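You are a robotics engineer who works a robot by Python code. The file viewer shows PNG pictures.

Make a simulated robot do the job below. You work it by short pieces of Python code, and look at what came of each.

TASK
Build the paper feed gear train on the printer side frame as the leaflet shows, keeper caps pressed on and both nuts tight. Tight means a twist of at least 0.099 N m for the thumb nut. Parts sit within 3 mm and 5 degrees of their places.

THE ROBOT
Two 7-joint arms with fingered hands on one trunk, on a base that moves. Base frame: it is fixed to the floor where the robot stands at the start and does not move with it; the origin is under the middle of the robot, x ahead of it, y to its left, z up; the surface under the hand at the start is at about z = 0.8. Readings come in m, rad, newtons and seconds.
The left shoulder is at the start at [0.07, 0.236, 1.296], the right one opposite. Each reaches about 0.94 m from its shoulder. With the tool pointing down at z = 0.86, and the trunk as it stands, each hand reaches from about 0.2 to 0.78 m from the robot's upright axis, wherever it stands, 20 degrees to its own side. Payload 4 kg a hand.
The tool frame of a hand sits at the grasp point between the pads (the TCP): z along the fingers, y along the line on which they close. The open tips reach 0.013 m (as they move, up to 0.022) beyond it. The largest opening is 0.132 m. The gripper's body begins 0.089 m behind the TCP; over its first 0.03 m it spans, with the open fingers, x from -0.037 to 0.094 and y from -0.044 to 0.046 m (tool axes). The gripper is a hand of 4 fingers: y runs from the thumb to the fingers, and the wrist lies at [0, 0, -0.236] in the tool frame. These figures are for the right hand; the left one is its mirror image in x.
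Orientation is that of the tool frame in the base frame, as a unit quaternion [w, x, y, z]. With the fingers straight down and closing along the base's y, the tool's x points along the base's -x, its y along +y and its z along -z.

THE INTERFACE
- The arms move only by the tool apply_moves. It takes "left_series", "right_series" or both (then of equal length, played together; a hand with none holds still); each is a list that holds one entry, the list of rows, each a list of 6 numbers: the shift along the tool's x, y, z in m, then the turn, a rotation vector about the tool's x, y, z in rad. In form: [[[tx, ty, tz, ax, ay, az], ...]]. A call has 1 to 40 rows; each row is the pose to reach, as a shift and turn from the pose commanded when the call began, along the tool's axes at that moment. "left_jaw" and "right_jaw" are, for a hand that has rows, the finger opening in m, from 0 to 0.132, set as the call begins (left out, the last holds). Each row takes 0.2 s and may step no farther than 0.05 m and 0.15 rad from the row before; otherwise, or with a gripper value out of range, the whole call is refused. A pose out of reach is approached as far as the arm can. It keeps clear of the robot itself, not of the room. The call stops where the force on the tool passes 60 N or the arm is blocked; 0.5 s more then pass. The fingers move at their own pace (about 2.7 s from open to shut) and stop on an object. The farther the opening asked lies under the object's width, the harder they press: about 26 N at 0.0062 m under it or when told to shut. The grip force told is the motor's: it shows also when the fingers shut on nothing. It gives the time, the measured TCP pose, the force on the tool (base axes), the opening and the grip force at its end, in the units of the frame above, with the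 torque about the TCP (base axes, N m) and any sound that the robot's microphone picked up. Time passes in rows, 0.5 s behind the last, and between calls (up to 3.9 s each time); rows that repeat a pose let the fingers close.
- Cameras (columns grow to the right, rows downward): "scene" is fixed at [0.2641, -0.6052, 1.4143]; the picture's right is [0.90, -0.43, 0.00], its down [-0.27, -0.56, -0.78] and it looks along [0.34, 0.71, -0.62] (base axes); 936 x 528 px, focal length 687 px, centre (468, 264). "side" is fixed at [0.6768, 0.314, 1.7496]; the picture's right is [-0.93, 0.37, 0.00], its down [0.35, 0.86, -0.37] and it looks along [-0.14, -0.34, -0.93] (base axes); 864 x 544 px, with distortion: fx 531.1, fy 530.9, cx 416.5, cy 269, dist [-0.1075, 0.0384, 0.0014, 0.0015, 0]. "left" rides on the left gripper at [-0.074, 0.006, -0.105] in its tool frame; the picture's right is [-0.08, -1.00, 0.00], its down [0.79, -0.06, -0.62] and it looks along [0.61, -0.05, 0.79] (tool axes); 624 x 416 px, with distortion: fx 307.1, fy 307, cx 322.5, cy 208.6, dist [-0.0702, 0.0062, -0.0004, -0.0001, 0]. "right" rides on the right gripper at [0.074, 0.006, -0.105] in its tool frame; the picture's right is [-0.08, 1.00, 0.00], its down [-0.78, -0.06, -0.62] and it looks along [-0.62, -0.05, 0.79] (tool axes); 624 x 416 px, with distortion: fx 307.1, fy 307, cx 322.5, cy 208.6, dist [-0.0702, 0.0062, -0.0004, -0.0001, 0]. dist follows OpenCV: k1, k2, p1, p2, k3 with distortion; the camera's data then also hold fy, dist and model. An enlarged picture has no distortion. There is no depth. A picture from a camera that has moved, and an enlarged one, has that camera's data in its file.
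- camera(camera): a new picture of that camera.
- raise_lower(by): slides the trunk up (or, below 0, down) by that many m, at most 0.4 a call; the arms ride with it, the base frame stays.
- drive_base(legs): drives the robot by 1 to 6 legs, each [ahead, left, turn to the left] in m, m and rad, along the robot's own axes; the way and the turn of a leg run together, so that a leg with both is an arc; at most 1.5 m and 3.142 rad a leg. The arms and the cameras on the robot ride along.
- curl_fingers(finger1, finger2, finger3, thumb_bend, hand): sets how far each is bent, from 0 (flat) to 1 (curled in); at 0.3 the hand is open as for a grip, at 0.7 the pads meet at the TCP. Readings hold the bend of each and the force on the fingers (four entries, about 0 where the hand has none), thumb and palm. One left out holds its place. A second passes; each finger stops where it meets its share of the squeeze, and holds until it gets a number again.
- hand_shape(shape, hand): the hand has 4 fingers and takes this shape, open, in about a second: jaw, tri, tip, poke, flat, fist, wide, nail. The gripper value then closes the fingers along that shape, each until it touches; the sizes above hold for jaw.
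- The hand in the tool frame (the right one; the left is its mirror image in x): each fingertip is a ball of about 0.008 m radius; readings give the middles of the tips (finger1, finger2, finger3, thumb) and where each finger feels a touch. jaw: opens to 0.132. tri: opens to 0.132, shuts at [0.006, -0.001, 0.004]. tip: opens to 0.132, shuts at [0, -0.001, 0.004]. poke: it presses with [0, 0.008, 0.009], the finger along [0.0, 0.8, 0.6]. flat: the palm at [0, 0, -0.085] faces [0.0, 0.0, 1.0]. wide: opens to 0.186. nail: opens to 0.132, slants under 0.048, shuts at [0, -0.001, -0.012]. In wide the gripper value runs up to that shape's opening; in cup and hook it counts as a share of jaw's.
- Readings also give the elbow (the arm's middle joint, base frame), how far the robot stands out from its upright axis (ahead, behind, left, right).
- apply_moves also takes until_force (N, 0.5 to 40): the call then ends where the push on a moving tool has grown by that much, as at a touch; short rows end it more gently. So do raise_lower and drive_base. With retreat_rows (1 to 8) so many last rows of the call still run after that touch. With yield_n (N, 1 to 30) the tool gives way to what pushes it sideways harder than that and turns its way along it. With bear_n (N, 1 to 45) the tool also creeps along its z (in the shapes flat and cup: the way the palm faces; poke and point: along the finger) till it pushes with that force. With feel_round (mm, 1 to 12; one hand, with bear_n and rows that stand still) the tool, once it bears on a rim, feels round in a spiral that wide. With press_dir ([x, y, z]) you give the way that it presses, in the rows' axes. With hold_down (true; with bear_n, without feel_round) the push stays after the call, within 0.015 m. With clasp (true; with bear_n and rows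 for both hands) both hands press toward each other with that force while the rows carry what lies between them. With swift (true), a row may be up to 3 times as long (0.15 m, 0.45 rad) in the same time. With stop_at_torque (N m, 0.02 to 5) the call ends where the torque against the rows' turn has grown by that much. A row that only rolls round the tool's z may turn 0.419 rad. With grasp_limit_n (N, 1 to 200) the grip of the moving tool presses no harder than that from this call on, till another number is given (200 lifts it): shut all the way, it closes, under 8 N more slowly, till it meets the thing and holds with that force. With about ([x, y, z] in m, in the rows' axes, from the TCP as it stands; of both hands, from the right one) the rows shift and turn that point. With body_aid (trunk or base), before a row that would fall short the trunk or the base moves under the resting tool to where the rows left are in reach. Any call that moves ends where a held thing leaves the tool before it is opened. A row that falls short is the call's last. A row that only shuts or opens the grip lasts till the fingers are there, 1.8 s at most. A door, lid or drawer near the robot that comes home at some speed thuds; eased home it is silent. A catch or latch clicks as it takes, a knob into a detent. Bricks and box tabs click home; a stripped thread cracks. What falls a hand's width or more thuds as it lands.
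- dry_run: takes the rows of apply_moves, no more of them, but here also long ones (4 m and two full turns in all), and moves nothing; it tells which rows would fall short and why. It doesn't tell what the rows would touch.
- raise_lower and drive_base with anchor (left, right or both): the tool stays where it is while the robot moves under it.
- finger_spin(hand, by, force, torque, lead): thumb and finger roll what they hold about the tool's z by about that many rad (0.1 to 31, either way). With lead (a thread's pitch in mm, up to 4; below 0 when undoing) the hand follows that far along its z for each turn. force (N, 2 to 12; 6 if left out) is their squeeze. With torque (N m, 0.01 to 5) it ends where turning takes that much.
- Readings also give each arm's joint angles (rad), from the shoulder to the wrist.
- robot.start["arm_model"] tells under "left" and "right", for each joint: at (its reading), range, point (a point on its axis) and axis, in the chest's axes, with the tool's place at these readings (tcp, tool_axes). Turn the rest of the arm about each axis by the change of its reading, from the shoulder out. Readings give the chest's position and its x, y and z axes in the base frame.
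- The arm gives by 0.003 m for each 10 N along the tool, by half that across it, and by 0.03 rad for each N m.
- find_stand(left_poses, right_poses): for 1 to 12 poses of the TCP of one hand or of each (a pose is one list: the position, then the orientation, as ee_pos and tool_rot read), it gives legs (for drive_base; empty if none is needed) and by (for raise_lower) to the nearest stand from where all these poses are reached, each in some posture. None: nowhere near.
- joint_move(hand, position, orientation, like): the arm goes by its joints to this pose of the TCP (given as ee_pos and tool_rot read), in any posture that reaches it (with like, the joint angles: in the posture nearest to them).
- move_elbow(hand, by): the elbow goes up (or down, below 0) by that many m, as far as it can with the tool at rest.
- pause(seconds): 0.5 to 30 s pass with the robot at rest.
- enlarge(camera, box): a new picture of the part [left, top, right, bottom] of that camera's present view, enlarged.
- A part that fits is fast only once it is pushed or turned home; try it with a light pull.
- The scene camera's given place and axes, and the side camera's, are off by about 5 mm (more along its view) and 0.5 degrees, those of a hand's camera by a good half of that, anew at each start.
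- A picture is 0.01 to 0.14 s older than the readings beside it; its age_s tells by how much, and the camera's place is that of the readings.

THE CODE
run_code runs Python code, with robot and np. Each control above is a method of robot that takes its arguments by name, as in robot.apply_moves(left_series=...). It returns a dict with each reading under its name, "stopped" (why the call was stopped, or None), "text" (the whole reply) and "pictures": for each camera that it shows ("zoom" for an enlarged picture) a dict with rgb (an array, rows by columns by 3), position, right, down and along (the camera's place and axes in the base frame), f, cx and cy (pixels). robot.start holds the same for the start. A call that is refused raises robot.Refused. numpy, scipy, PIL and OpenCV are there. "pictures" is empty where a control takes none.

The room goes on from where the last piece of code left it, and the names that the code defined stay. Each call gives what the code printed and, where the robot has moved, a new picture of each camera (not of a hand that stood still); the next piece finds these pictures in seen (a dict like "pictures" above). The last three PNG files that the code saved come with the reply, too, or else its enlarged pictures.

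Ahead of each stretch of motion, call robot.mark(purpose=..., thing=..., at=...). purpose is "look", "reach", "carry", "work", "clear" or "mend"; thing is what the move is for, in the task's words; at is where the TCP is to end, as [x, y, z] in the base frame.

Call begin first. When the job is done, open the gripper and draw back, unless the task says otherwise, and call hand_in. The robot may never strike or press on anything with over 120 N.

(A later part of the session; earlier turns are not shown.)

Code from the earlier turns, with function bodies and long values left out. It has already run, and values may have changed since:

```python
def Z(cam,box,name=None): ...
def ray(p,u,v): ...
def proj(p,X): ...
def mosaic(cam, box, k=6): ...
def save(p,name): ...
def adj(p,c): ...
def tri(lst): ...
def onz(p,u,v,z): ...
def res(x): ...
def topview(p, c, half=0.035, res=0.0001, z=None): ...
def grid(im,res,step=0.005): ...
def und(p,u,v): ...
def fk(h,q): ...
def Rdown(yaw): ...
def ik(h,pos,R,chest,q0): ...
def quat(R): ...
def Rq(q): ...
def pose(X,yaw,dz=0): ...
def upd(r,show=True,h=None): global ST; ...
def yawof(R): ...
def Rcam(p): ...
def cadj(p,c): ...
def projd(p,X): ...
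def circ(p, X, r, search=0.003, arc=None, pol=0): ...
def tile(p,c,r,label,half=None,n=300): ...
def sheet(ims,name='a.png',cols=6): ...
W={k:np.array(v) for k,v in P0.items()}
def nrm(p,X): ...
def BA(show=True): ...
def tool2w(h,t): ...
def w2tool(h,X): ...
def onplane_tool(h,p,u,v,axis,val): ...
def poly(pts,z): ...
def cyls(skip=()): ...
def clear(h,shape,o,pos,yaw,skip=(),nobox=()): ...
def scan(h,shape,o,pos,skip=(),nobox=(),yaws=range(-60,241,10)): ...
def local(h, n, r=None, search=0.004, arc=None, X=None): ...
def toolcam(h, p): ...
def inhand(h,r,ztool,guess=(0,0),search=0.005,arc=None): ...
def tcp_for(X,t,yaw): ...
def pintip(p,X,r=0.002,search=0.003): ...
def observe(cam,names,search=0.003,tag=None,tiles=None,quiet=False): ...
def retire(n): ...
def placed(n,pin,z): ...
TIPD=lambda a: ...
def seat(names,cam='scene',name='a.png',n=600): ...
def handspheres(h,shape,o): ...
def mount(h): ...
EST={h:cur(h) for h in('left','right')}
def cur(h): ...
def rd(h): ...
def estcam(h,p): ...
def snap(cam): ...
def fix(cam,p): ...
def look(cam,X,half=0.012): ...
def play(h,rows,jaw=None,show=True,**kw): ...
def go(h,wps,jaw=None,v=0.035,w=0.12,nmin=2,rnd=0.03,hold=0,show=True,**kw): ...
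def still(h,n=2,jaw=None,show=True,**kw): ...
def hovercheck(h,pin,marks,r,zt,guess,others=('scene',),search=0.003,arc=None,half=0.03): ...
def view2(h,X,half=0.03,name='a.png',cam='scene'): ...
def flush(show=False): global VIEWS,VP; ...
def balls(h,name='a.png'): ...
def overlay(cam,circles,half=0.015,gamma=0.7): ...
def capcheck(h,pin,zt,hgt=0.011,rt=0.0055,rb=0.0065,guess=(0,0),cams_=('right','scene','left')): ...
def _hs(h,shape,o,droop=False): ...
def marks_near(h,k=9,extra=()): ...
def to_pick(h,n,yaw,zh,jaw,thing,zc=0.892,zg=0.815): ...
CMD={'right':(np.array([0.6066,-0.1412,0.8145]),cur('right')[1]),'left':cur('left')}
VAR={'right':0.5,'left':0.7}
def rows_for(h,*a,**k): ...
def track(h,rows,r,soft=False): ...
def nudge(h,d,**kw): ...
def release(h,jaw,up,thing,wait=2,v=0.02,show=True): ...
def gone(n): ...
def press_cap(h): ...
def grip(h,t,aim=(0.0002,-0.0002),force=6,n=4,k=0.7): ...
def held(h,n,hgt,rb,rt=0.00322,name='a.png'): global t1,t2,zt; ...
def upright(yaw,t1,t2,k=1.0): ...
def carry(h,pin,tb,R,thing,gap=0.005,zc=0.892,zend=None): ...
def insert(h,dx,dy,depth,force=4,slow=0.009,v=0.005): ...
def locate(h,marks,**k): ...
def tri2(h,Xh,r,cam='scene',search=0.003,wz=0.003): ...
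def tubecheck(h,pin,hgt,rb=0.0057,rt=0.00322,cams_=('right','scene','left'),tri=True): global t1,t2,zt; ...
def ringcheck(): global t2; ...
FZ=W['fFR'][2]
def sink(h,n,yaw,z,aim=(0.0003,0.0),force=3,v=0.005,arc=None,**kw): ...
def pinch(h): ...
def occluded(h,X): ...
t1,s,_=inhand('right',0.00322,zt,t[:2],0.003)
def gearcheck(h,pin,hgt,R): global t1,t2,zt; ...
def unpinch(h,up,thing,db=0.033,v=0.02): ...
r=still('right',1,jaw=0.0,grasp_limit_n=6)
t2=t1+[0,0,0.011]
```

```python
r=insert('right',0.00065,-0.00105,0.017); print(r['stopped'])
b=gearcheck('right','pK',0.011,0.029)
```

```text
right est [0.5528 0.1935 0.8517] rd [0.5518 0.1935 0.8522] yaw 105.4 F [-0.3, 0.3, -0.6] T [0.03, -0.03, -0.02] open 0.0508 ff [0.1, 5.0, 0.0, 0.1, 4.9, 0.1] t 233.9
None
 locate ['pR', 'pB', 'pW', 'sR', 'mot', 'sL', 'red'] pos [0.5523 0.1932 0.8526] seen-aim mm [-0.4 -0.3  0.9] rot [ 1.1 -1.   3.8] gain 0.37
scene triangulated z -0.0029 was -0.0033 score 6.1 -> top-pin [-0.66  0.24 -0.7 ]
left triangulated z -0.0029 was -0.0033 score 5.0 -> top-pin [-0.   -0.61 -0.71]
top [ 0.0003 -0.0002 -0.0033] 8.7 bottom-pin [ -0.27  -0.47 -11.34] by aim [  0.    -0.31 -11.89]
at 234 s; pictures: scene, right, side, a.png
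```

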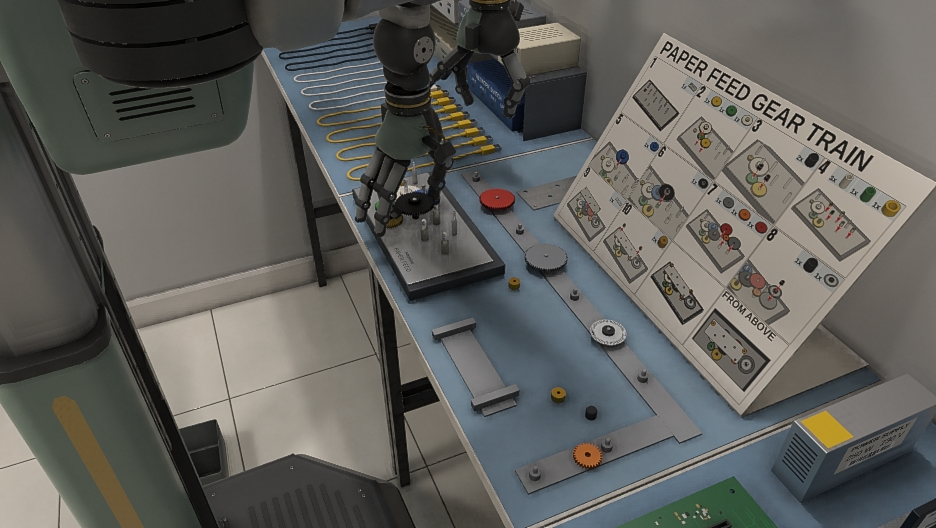

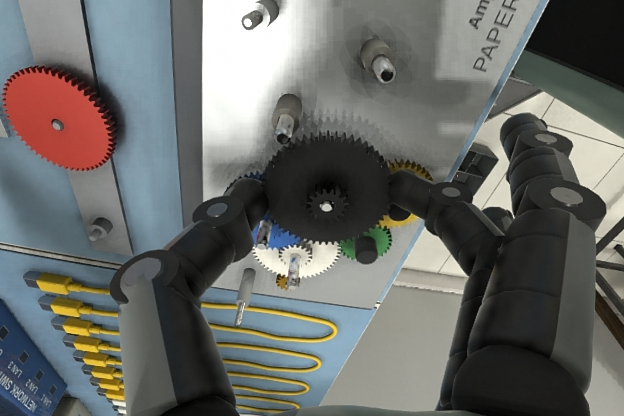

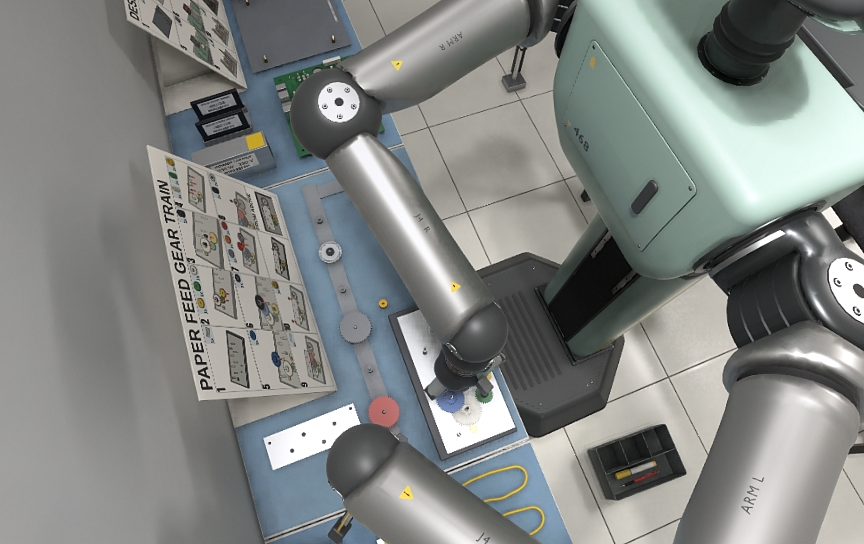

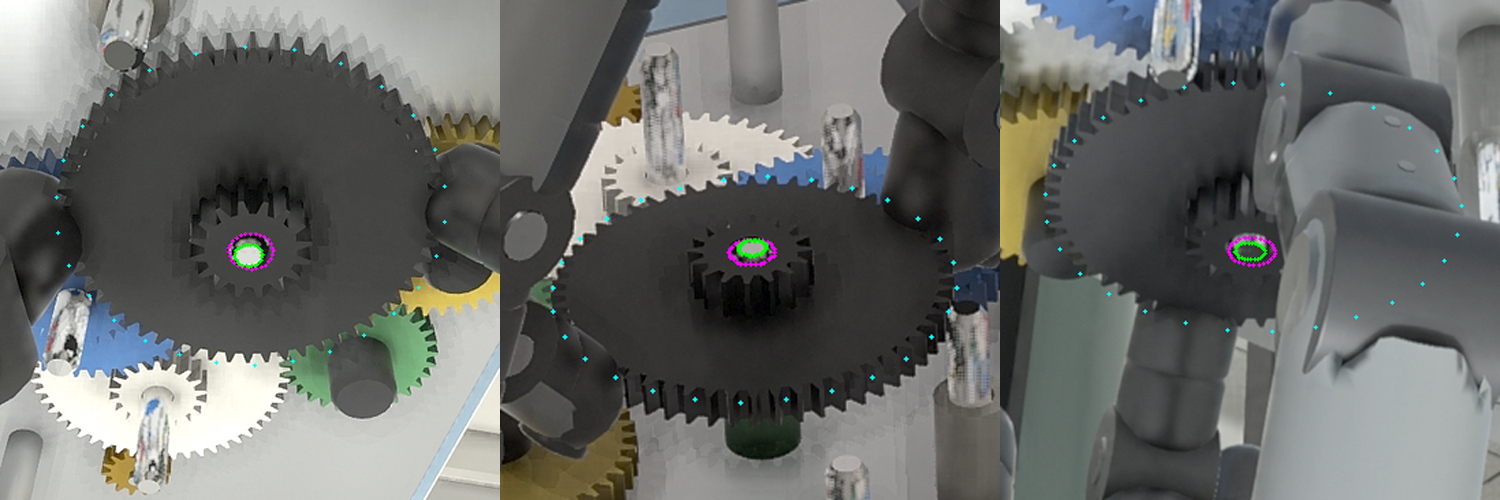

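```python
r=release('right',0.061,0.042,'black gear')
W['black']=np.r_[W['pK'][:2],FZ+0.023]
locate('right',marks_near('right'))
sheet(seat(['black'],'scene')+seat(['black'],'left')+seat(['black'],'right'),'a.png')
for DROOP in (True,False):
    print('DROOP',DROOP)
    scan('right','tip',0.069,[*W['grey'][:2],0.819],skip=('grey',))
    scan('right','tip',0.064,[*W['pE'][:2],0.853],skip=('pE',),yaws=range(-50,241,10))
```

```text
right est [0.5526 0.1934 0.894 ] rd [0.5518 0.1929 0.8934] yaw 105.4 F [-0.2, -0.6, 0.7] T [-0.01, -0.03, 0.01] open 0.061 ff [0.0, 0.1, 0.1, 0.0, 0.1, 0.0] t 236.7
 locate ['pK', 'pR', 'pB', 'pW', 'sR', 'sL', 'mot', 'red'] pos [0.5523 0.1939 0.8943] seen-aim mm [-0.3  0.5  0.2] rot [ 1.4 -0.4  2.1] gain 0.30
DROOP True
right tip -60:-22leaflet -50:-16leaflet -40:-7leaflet -30:2strip1 -20:2strip1 -10:2strip1 0:2strip1 10:2strip1 20:-0base 30:-8base 40:-9base 50:-9base 60:-9base 70:-9base 80:-9base 90:-9base 100:-9base 110:0base 120:1nutA 130:-2nutA 140:5 150:3strip1 160:2strip1 170:2strip1 180:2strip1 190:2strip1 200:2strip1 210:-0leaflet 220:-10leaflet 230:-18leaflet 240:-24leaflet
right tip -50:-5sR -40:-9sR -30:-3pR -20:-0black -10:-1black 0:-2pR 10:-6pO 20:-9pO 30:-3pO 40:2black 50:10 60:15 70:15 80:15 90:15 100:15 110:8 120:0sR 130:-7sR 140:-11sR 150:-5sR 160:2sR 170:7 180:0pO 190:-7pO 200:-10pO 210:-4pO 220:3pO 230:9 240:15
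DROOP False
right tip -60:-22leaflet -50:-16leaflet -40:-7leaflet -30:2strip1 -20:2strip1 -10:2strip1 0:2strip1 10:2strip1 20:-0base 30:-3fplate 40:-3fplate 50:-3fplate 60:-3fplate 70:-3fplate 80:-3fplate 90:-3fplate 100:-0base 110:9 120:10 130:11 140:7 150:3strip1 160:2strip1 170:2strip1 180:2strip1 190:2strip1 200:2strip1 210:-0leaflet 220:-10leaflet 230:-18leaflet 240:-24leaflet
right tip -50:-5sR -40:-9sR -30:-3sR -20:4sR -10:1pK 0:1ws2 10:-6pO 20:-9pO 30:-3pO 40:4ws2 50:10 60:15 70:15 80:15 90:15 100:15 110:8 120:0sR 130:-7sR 140:-11sR 150:-5sR 160:2sR 170:7 180:0pO 190:-7pO 200:-10pO 210:-4pO 220:3pO 230:9 240:15
at 237 s; pictures: scene, right, side, a.png
```

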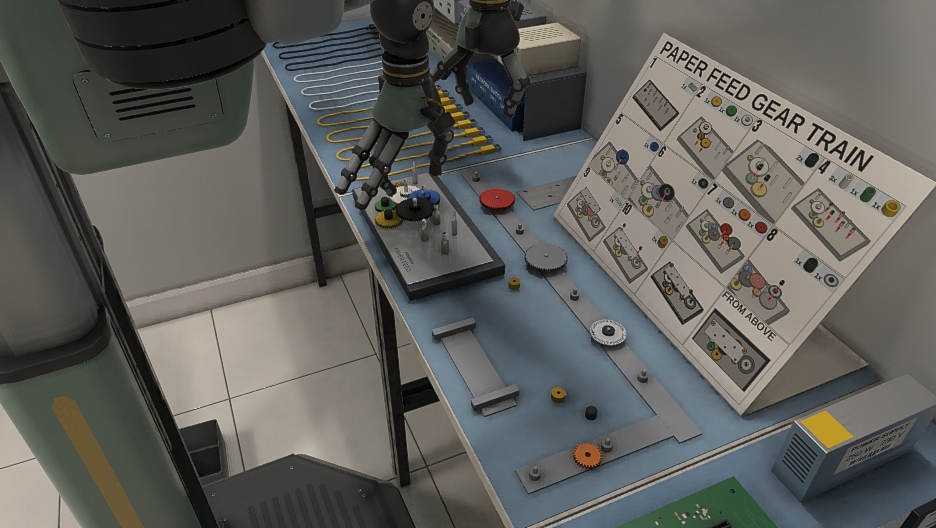

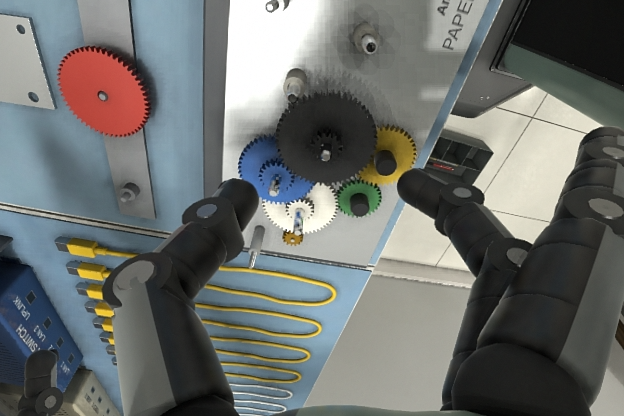

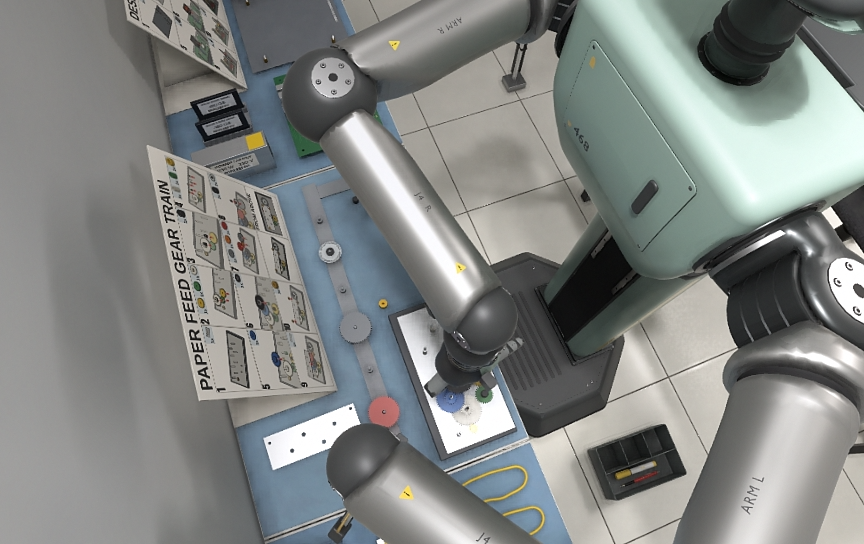

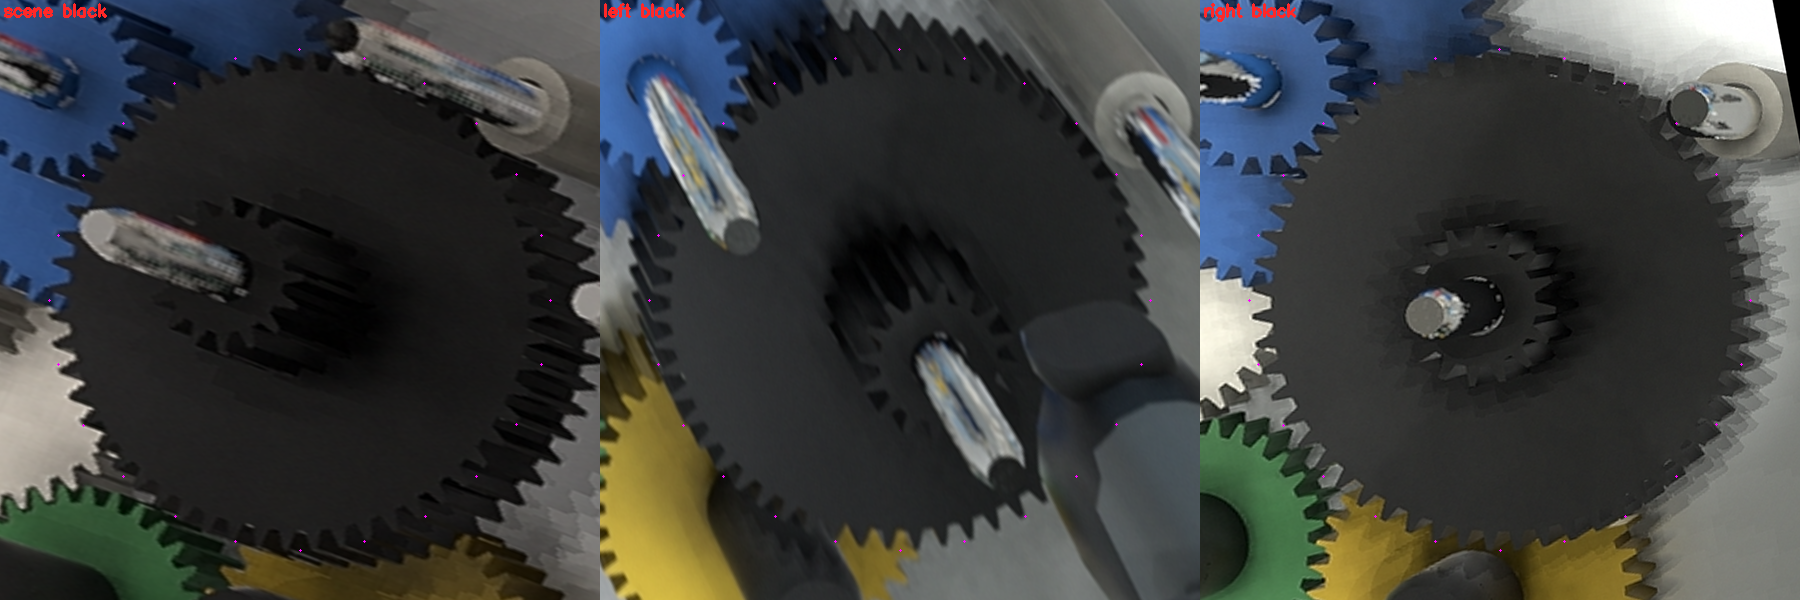

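View /workdir/runs/start0/leaf.png

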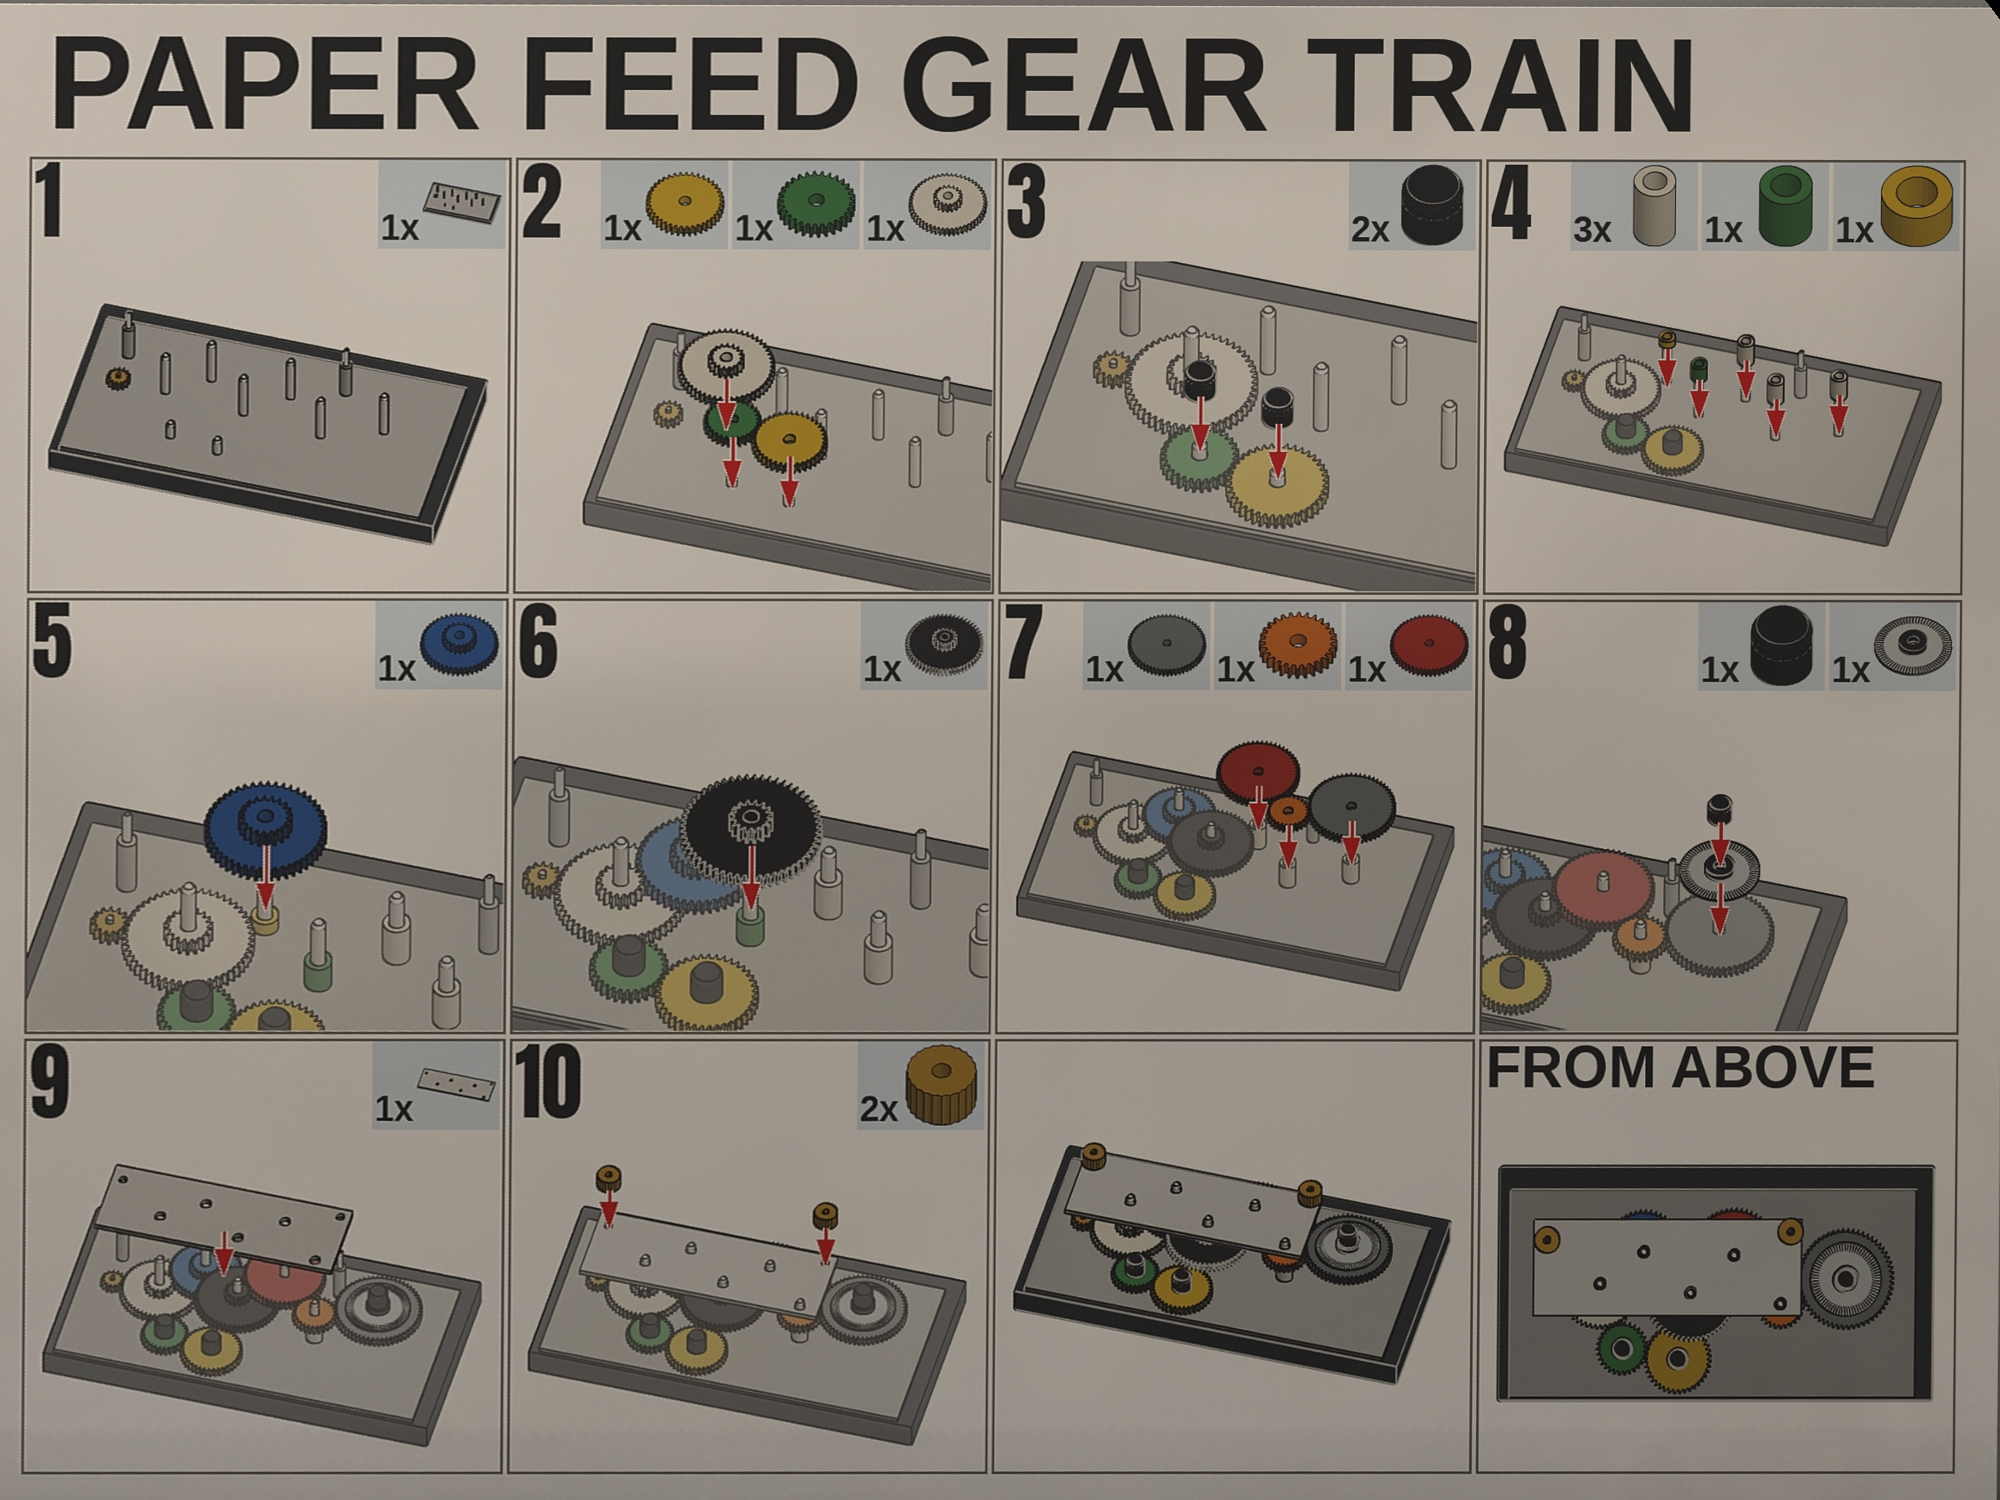

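```python
DROOP=True
scan('right','tip',0.070,[*W['grey'][:2],0.819],skip=('grey',),yaws=range(134,152,2))
rows=rows_for('right',[([*W['grey'][:2],0.89],142),([*W['grey'][:2],0.819],142),([*W['grey'][:2],0.89],142),([*W['pE'][:2],0.892],100),([*W['pE'][:2],0.85],100)],v=0.049,w=0.149)
tx=robot.dry_run(right_series=[rows])['text']; print(tx)
if 'every row is in reach' in tx:
    to_pick('right','grey',142,0.846,0.070,'grey gear',zg=0.819)
    view2('right',W['grey'],0.05)
```

```text
right tip 134:0nutA 136:1nutA 138:3nutA 140:5 142:6 144:5 146:4 148:4strip1 150:3strip1
every row is in reach
right fingertips at the last pose, as now bent (base frame): [[0.461, 0.056, 0.86], [0.52, 0.089, 0.844], [0.452, 0.101, 0.861], [0.597, 0.103, 0.845]]
right est [0.6852 0.0382 0.846 ] rd [0.6847 0.036  0.8451] yaw 141.8 F [0.1, -0.5, -0.4] T [0.01, 0.01, 0.01] open 0.0697 ff [0.0, 0.1, 0.0, 0.0, 0.0, 0.1] t 239.2
LOCATE FAILED
grey in tool [-0.     -0.      0.0307]
at 239 s; pictures: scene, right, side, a.png
```

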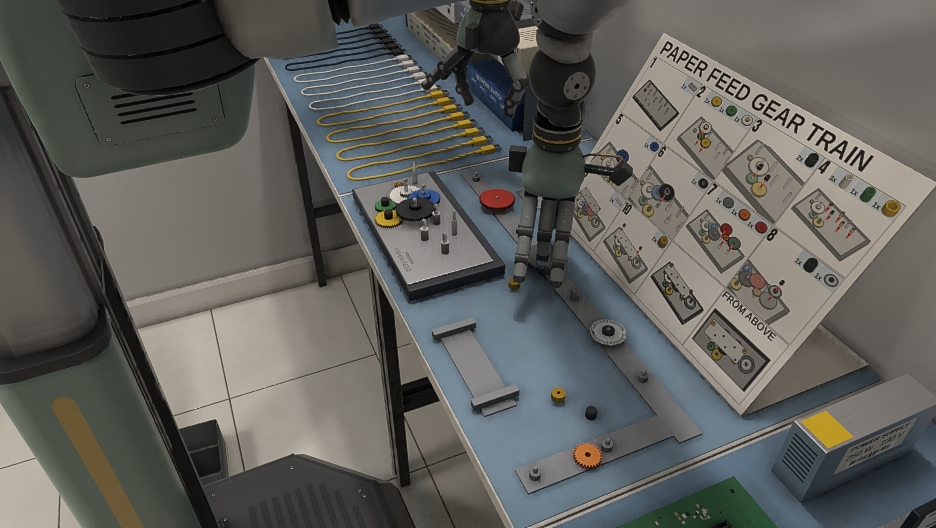

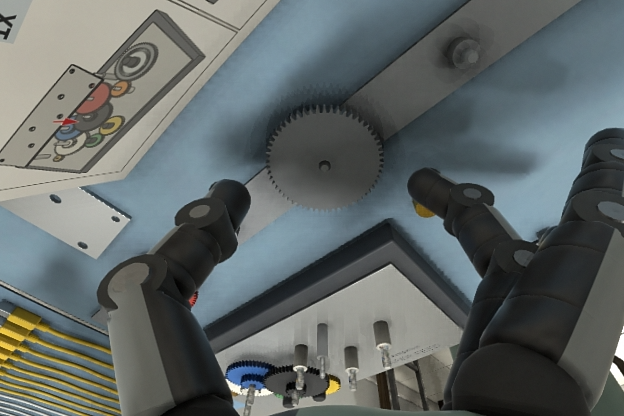

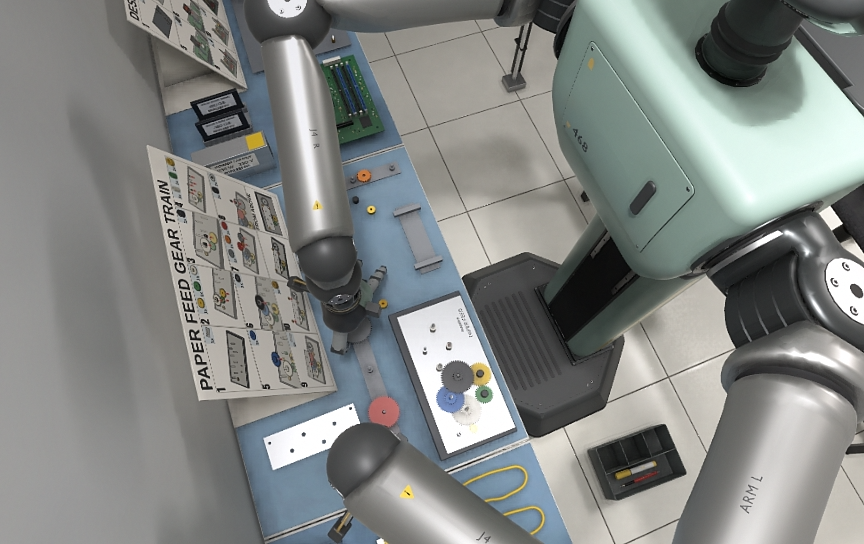

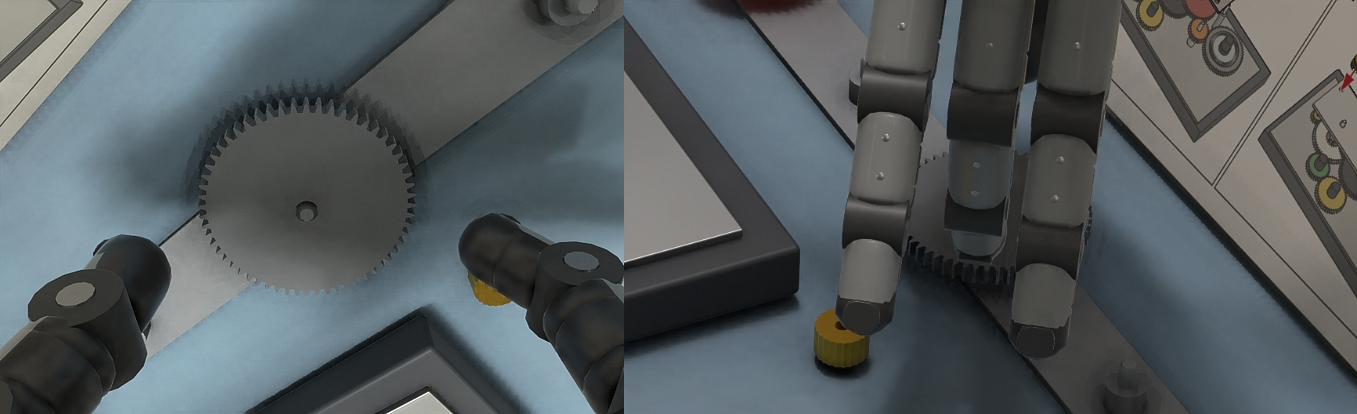

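```python
t_,s,im=inhand('right',0.00322,0.0305,(0,0),0.004); print(t_,s)
t3,s3,im3=inhand('right',0.0298,0.0305,t_[:2],0.003); print(t3,s3)
save(np.hstack([im,im3]),'a.png')
```

```text
[ 0.0001 -0.0013  0.0305] 5.935896873474121
[ 0.0002 -0.0014  0.0305] 3.6844775676727295
at 239 s; pictures: a.png
```

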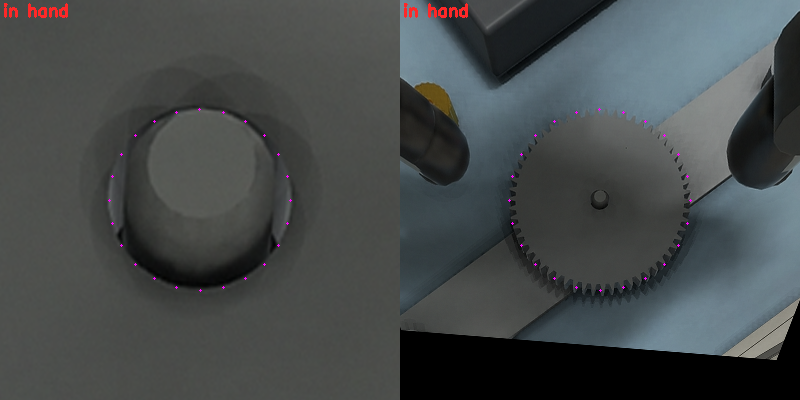

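```python
def nudge_est(h,n,t,k=0.5):
    # the part is seen at t (tool); move the pose estimate so that it agrees
    p,R=EST[h]; tt=w2tool(h,W[n]); d=R@np.array([tt[0]-t[0],tt[1]-t[1],0]); EST[h]=(p+d,R); CMD[h]=(CMD[h][0]+k*(EST[h][0]-CMD[h][0]),CMD[h][1]); VAR[h]*=1-k
nudge_est('right','grey',t_)
t=sink('right','grey',142,0.819)
view2('right',W['grey'],0.05)
```

```text
right est [0.6849 0.0384 0.819 ] rd [0.6859 0.0364 0.8192] yaw 141.8 F [-0.7, 0.0, -0.7] T [-0.01, 0.03, 0.0] open 0.0697 ff [0.1, 0.0, 0.1, 0.1, 0.0, 0.1] t 240.9
 (too few marks to locate)
grey in tool [0.0003 0.     0.0037] direct [ 0.0013 -0.0008  0.0037] 5.8 tips [[0.023, 0.1031, -0.0122], [0.0001, 0.0427, 0.0052], [-0.0223, 0.1035, -0.0119], [0.0, -0.0434, 0.0042]]
at 241 s; pictures: scene, right, side, a.png
```

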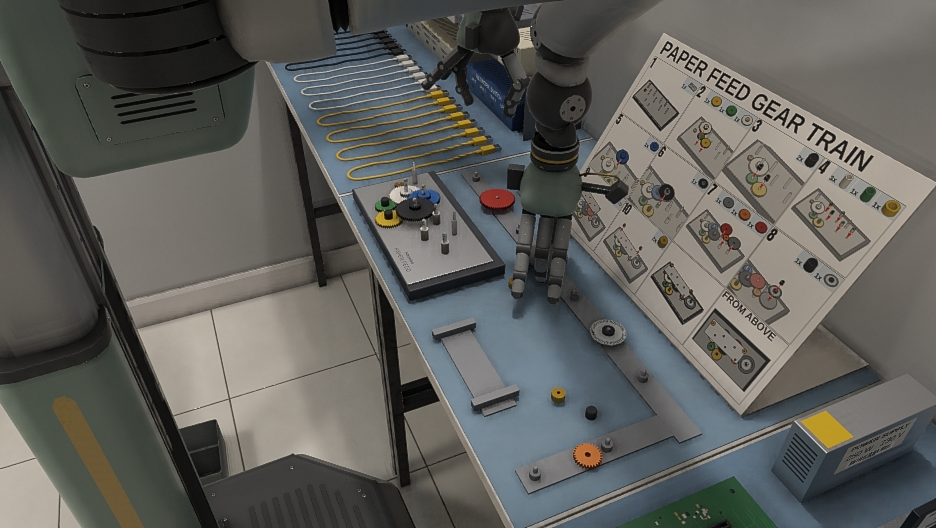

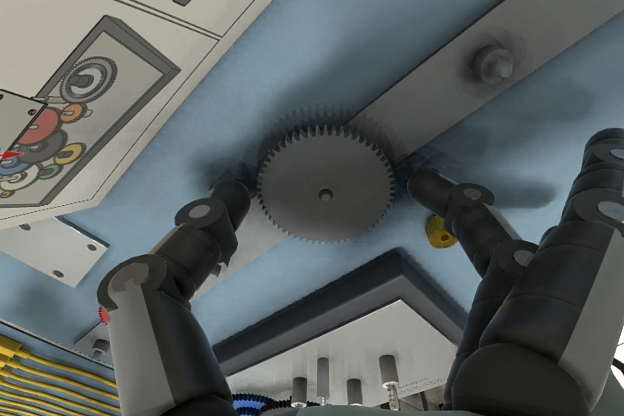

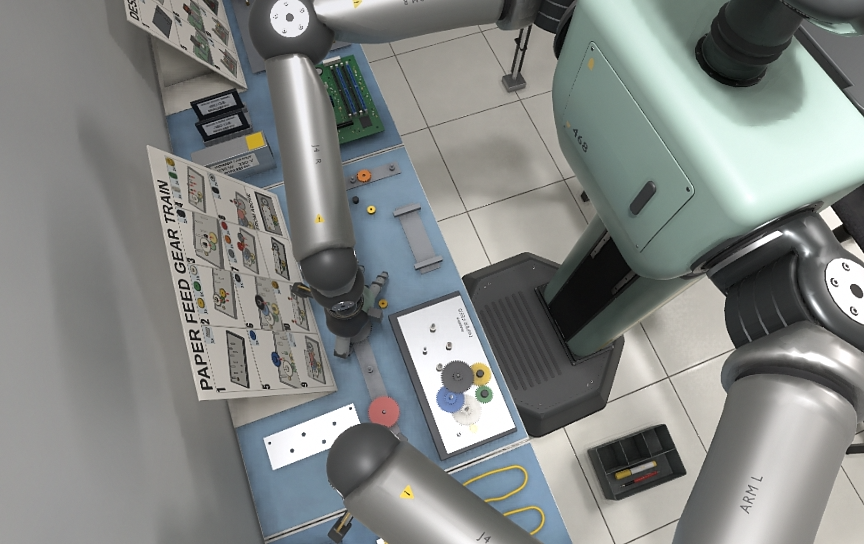

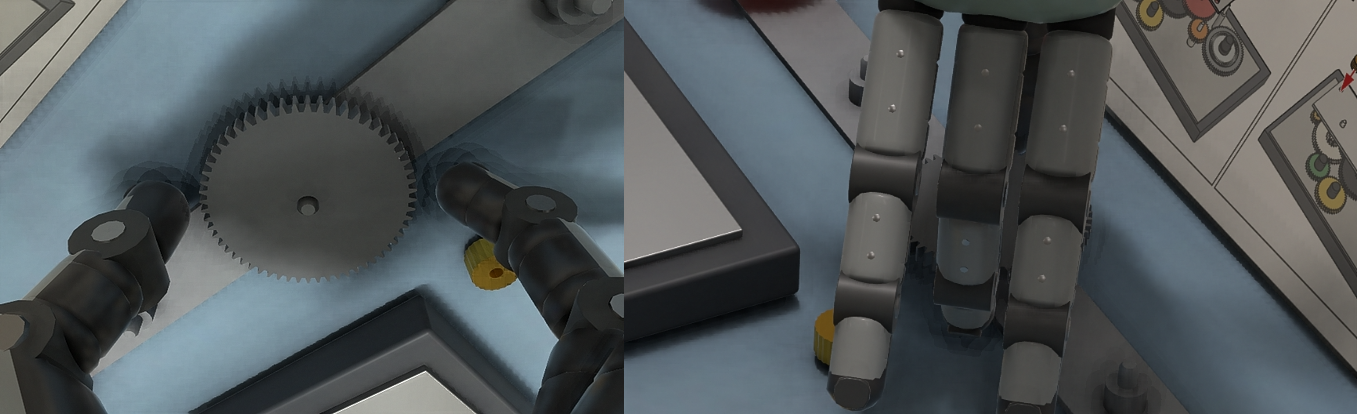

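```python
r=play('right',[[0.0007,-0.0004,0.0005,0,0,0]]*4,jaw=0.0,grasp_limit_n=6); print(r['right_fingertips'],r['right_touch'])
held('right','grey',0.005,0.030)
X,s=tri2('right',tool2w('right',t1),0.00322,'side',0.004); print(X,s)
```

```text
right est [0.6857 0.0383 0.8185] rd [0.6858 0.0375 0.8178] yaw 141.8 F [-0.2, 1.2, -0.1] T [-0.02, 0.01, 0.01] open 0.0523 ff [0.0, 5.1, 0.0, 0.1, 5.1, 0.0] t 243.0
[[0.0232, 0.0834, 0.0011], [-0.0003, 0.0341, 0.0048], [-0.0226, 0.0861, 0.0], [0.0002, -0.0362, 0.0035]] [None, [0.0002, 0.0281, 0.0049], None, [-0.0002, -0.0297, 0.0039]]
 (too few marks to locate)
was [-0.0004  0.0004  0.0032] top [-0.0001 -0.0004  0.0032] 5.3 bottom [-0.0002 -0.0008  0.0082] 4.6
[0.6849 0.0409 0.8118] 2.2243144512176514
at 243 s; pictures: scene, right, side, a.png
```

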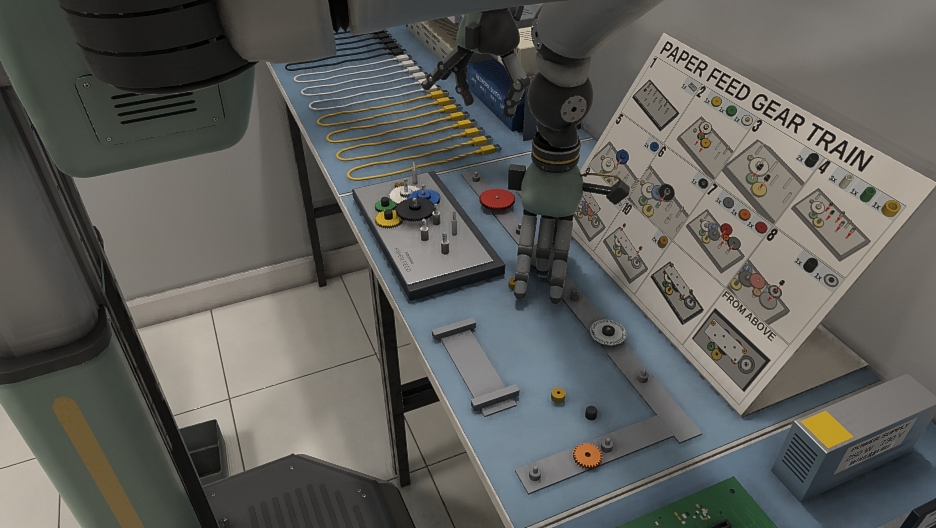

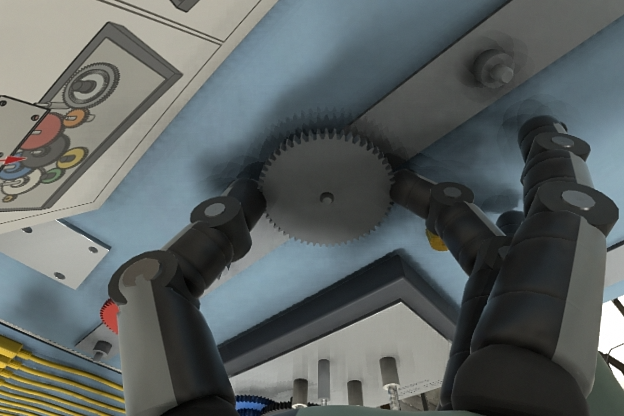

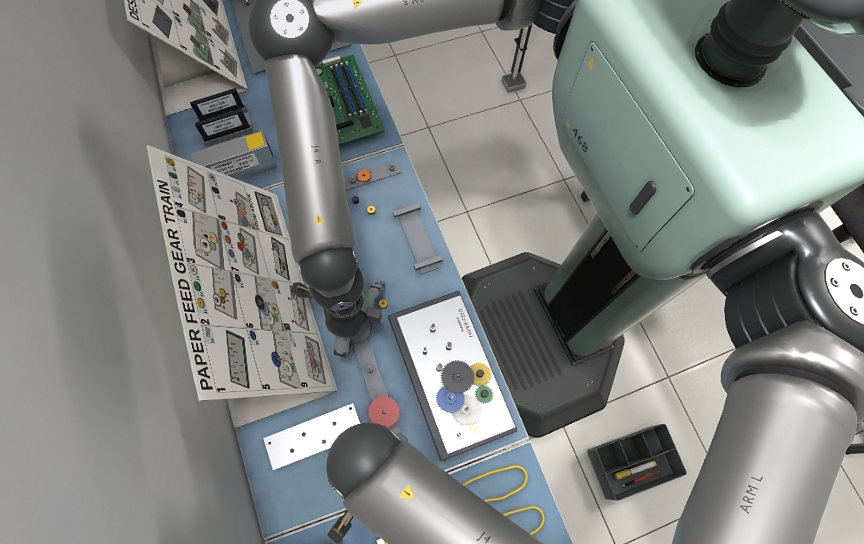

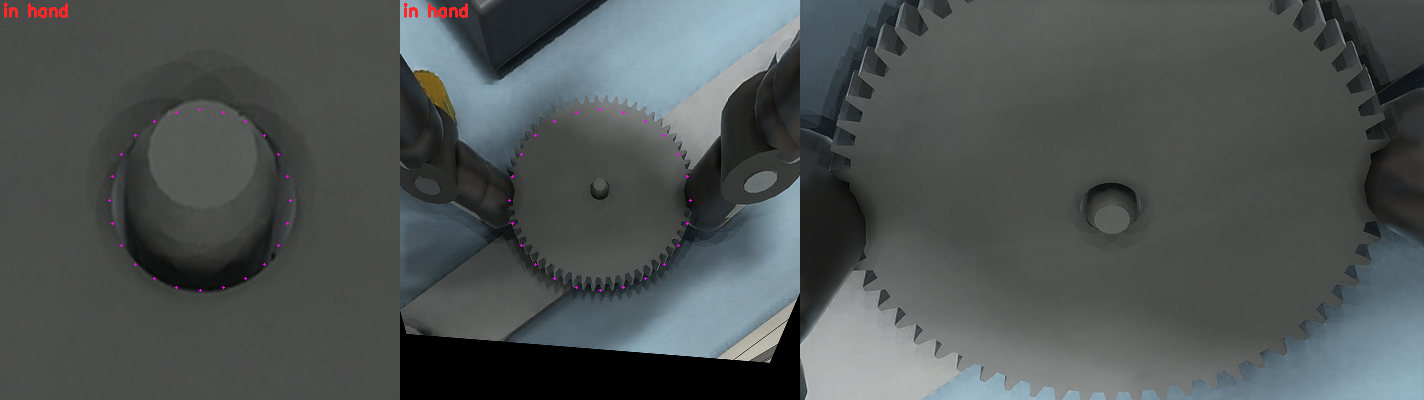

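```python
t2=t1+[0,0,0.005]; gone('grey')
carry('right','pE',t2,90,'grey gear',gap=0.005,zc=0.892,zend=0.852)
b=gearcheck('right','pE',0.005,0.030)
```

```text
right est [0.5576 0.0971 0.8694] rd [0.5586 0.0967 0.8689] yaw 90.2 F [0.0, 0.8, -0.7] T [0.0, 0.01, -0.02] open 0.0523 ff [0.0, 5.1, 0.1, 0.0, 5.1, 0.0] t 246.7
 locate ['pO', 'sR', 'pR', 'pK', 'pB', 'pW'] pos [0.5583 0.0973 0.869 ] seen-aim mm [ 0.7  0.2 -0.4] rot [-3.9  1.  -0.7] gain 0.44
scene triangulated z 0.0028 was 0.0032 score 7.0 -> top-pin [ 0.7  -0.05 10.02]
left triangulated z 0.0034 was 0.0032 score 6.5 -> top-pin [0.82 0.32 9.35]
top [-0.0001 -0.0004  0.0032] 8.0 bottom-pin [0.77 0.14 4.61] by aim [0.38 0.04 4.83]
at 247 s; pictures: scene, right, side, a.png
```

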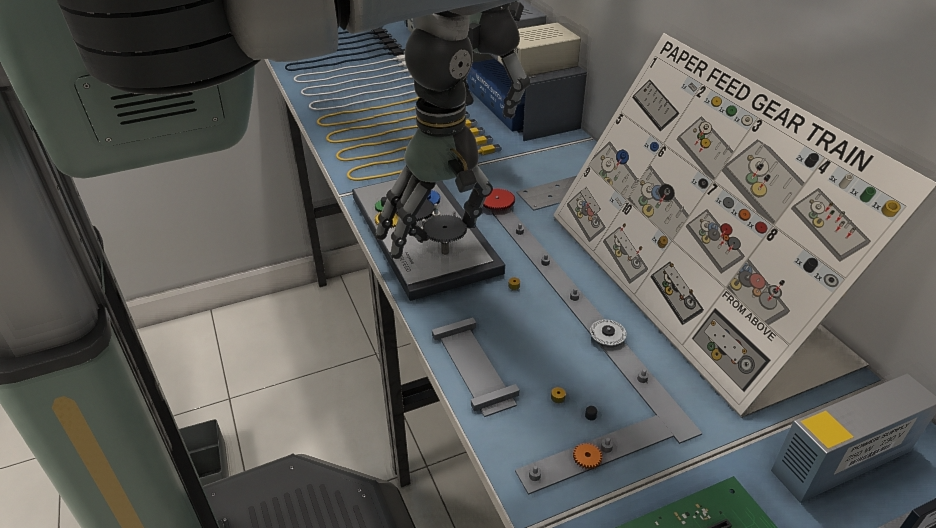

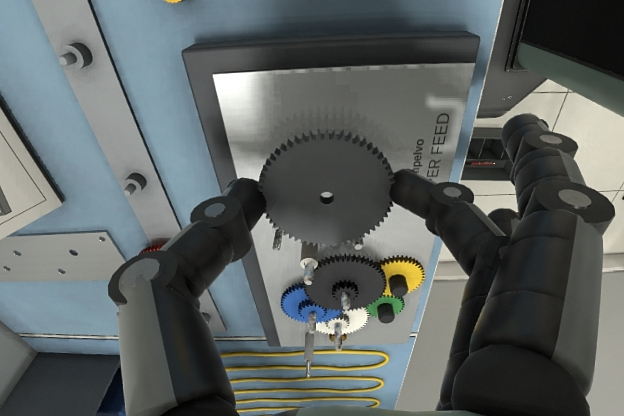

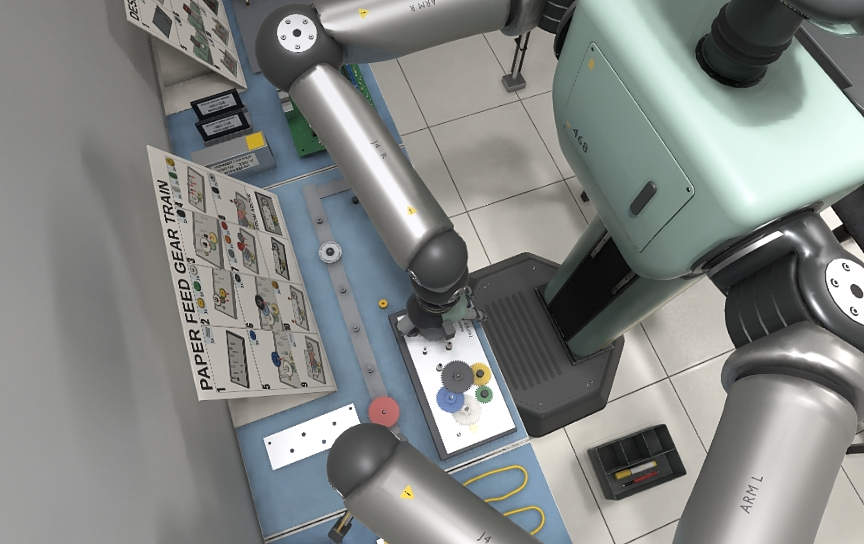

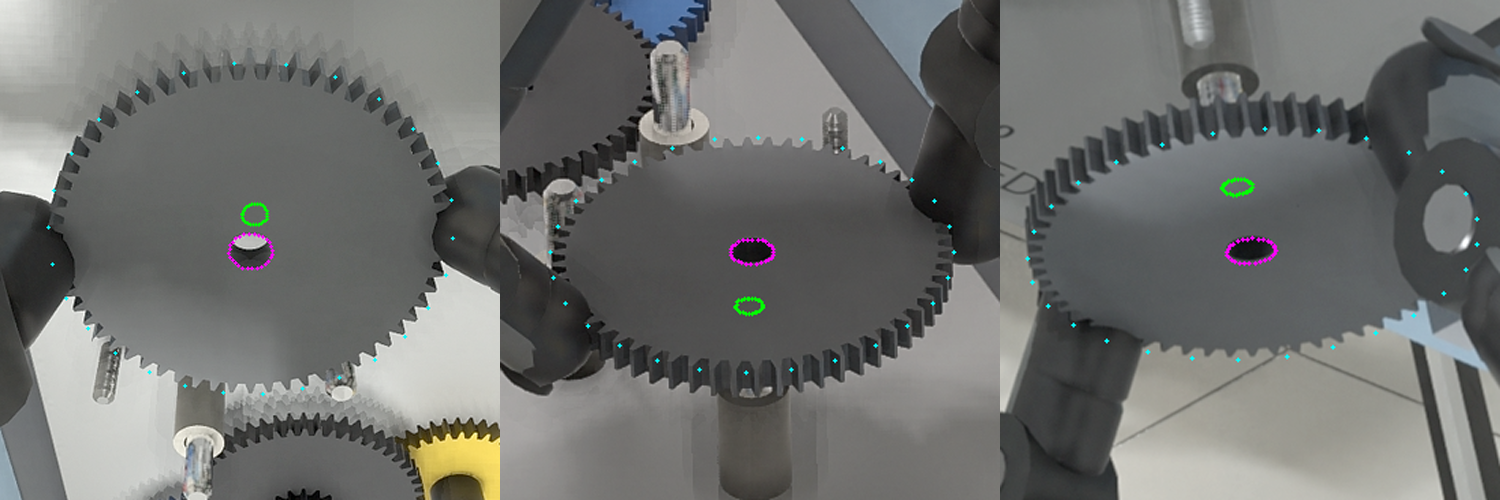

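```python
r=insert('right',-0.0005,-0.0001,0.0183); print(r['stopped'])
b=gearcheck('right','pE',0.005,0.030)
```

```text
right est [0.5574 0.0971 0.8509] rd [0.5574 0.0964 0.8503] yaw 90.2 F [-0.2, -0.1, -0.2] T [0.0, -0.01, -0.02] open 0.0519 ff [0.1, 5.3, 0.1, 0.0, 5.5, 0.0] t 248.5
None
 locate ['pO', 'sR', 'pR', 'pK', 'pB'] pos [0.5573 0.097  0.8513] seen-aim mm [-0.1 -0.   0.3] rot [-3.8 -0.1  0.6] gain 0.33
scene triangulated z -0.0021 was 0.0032 score 4.6 -> top-pin [-0.78 -3.3  -2.85]
left triangulated z 0.0009 was 0.0032 score 6.5 -> top-pin [-0.75 -1.27 -5.89]
top [ 0.     -0.0005  0.0032] 5.8 bottom-pin [ -0.12  -0.17 -13.14] by aim [ -0.07  -0.14 -13.36]
at 249 s; pictures: scene, right, side, a.png
```

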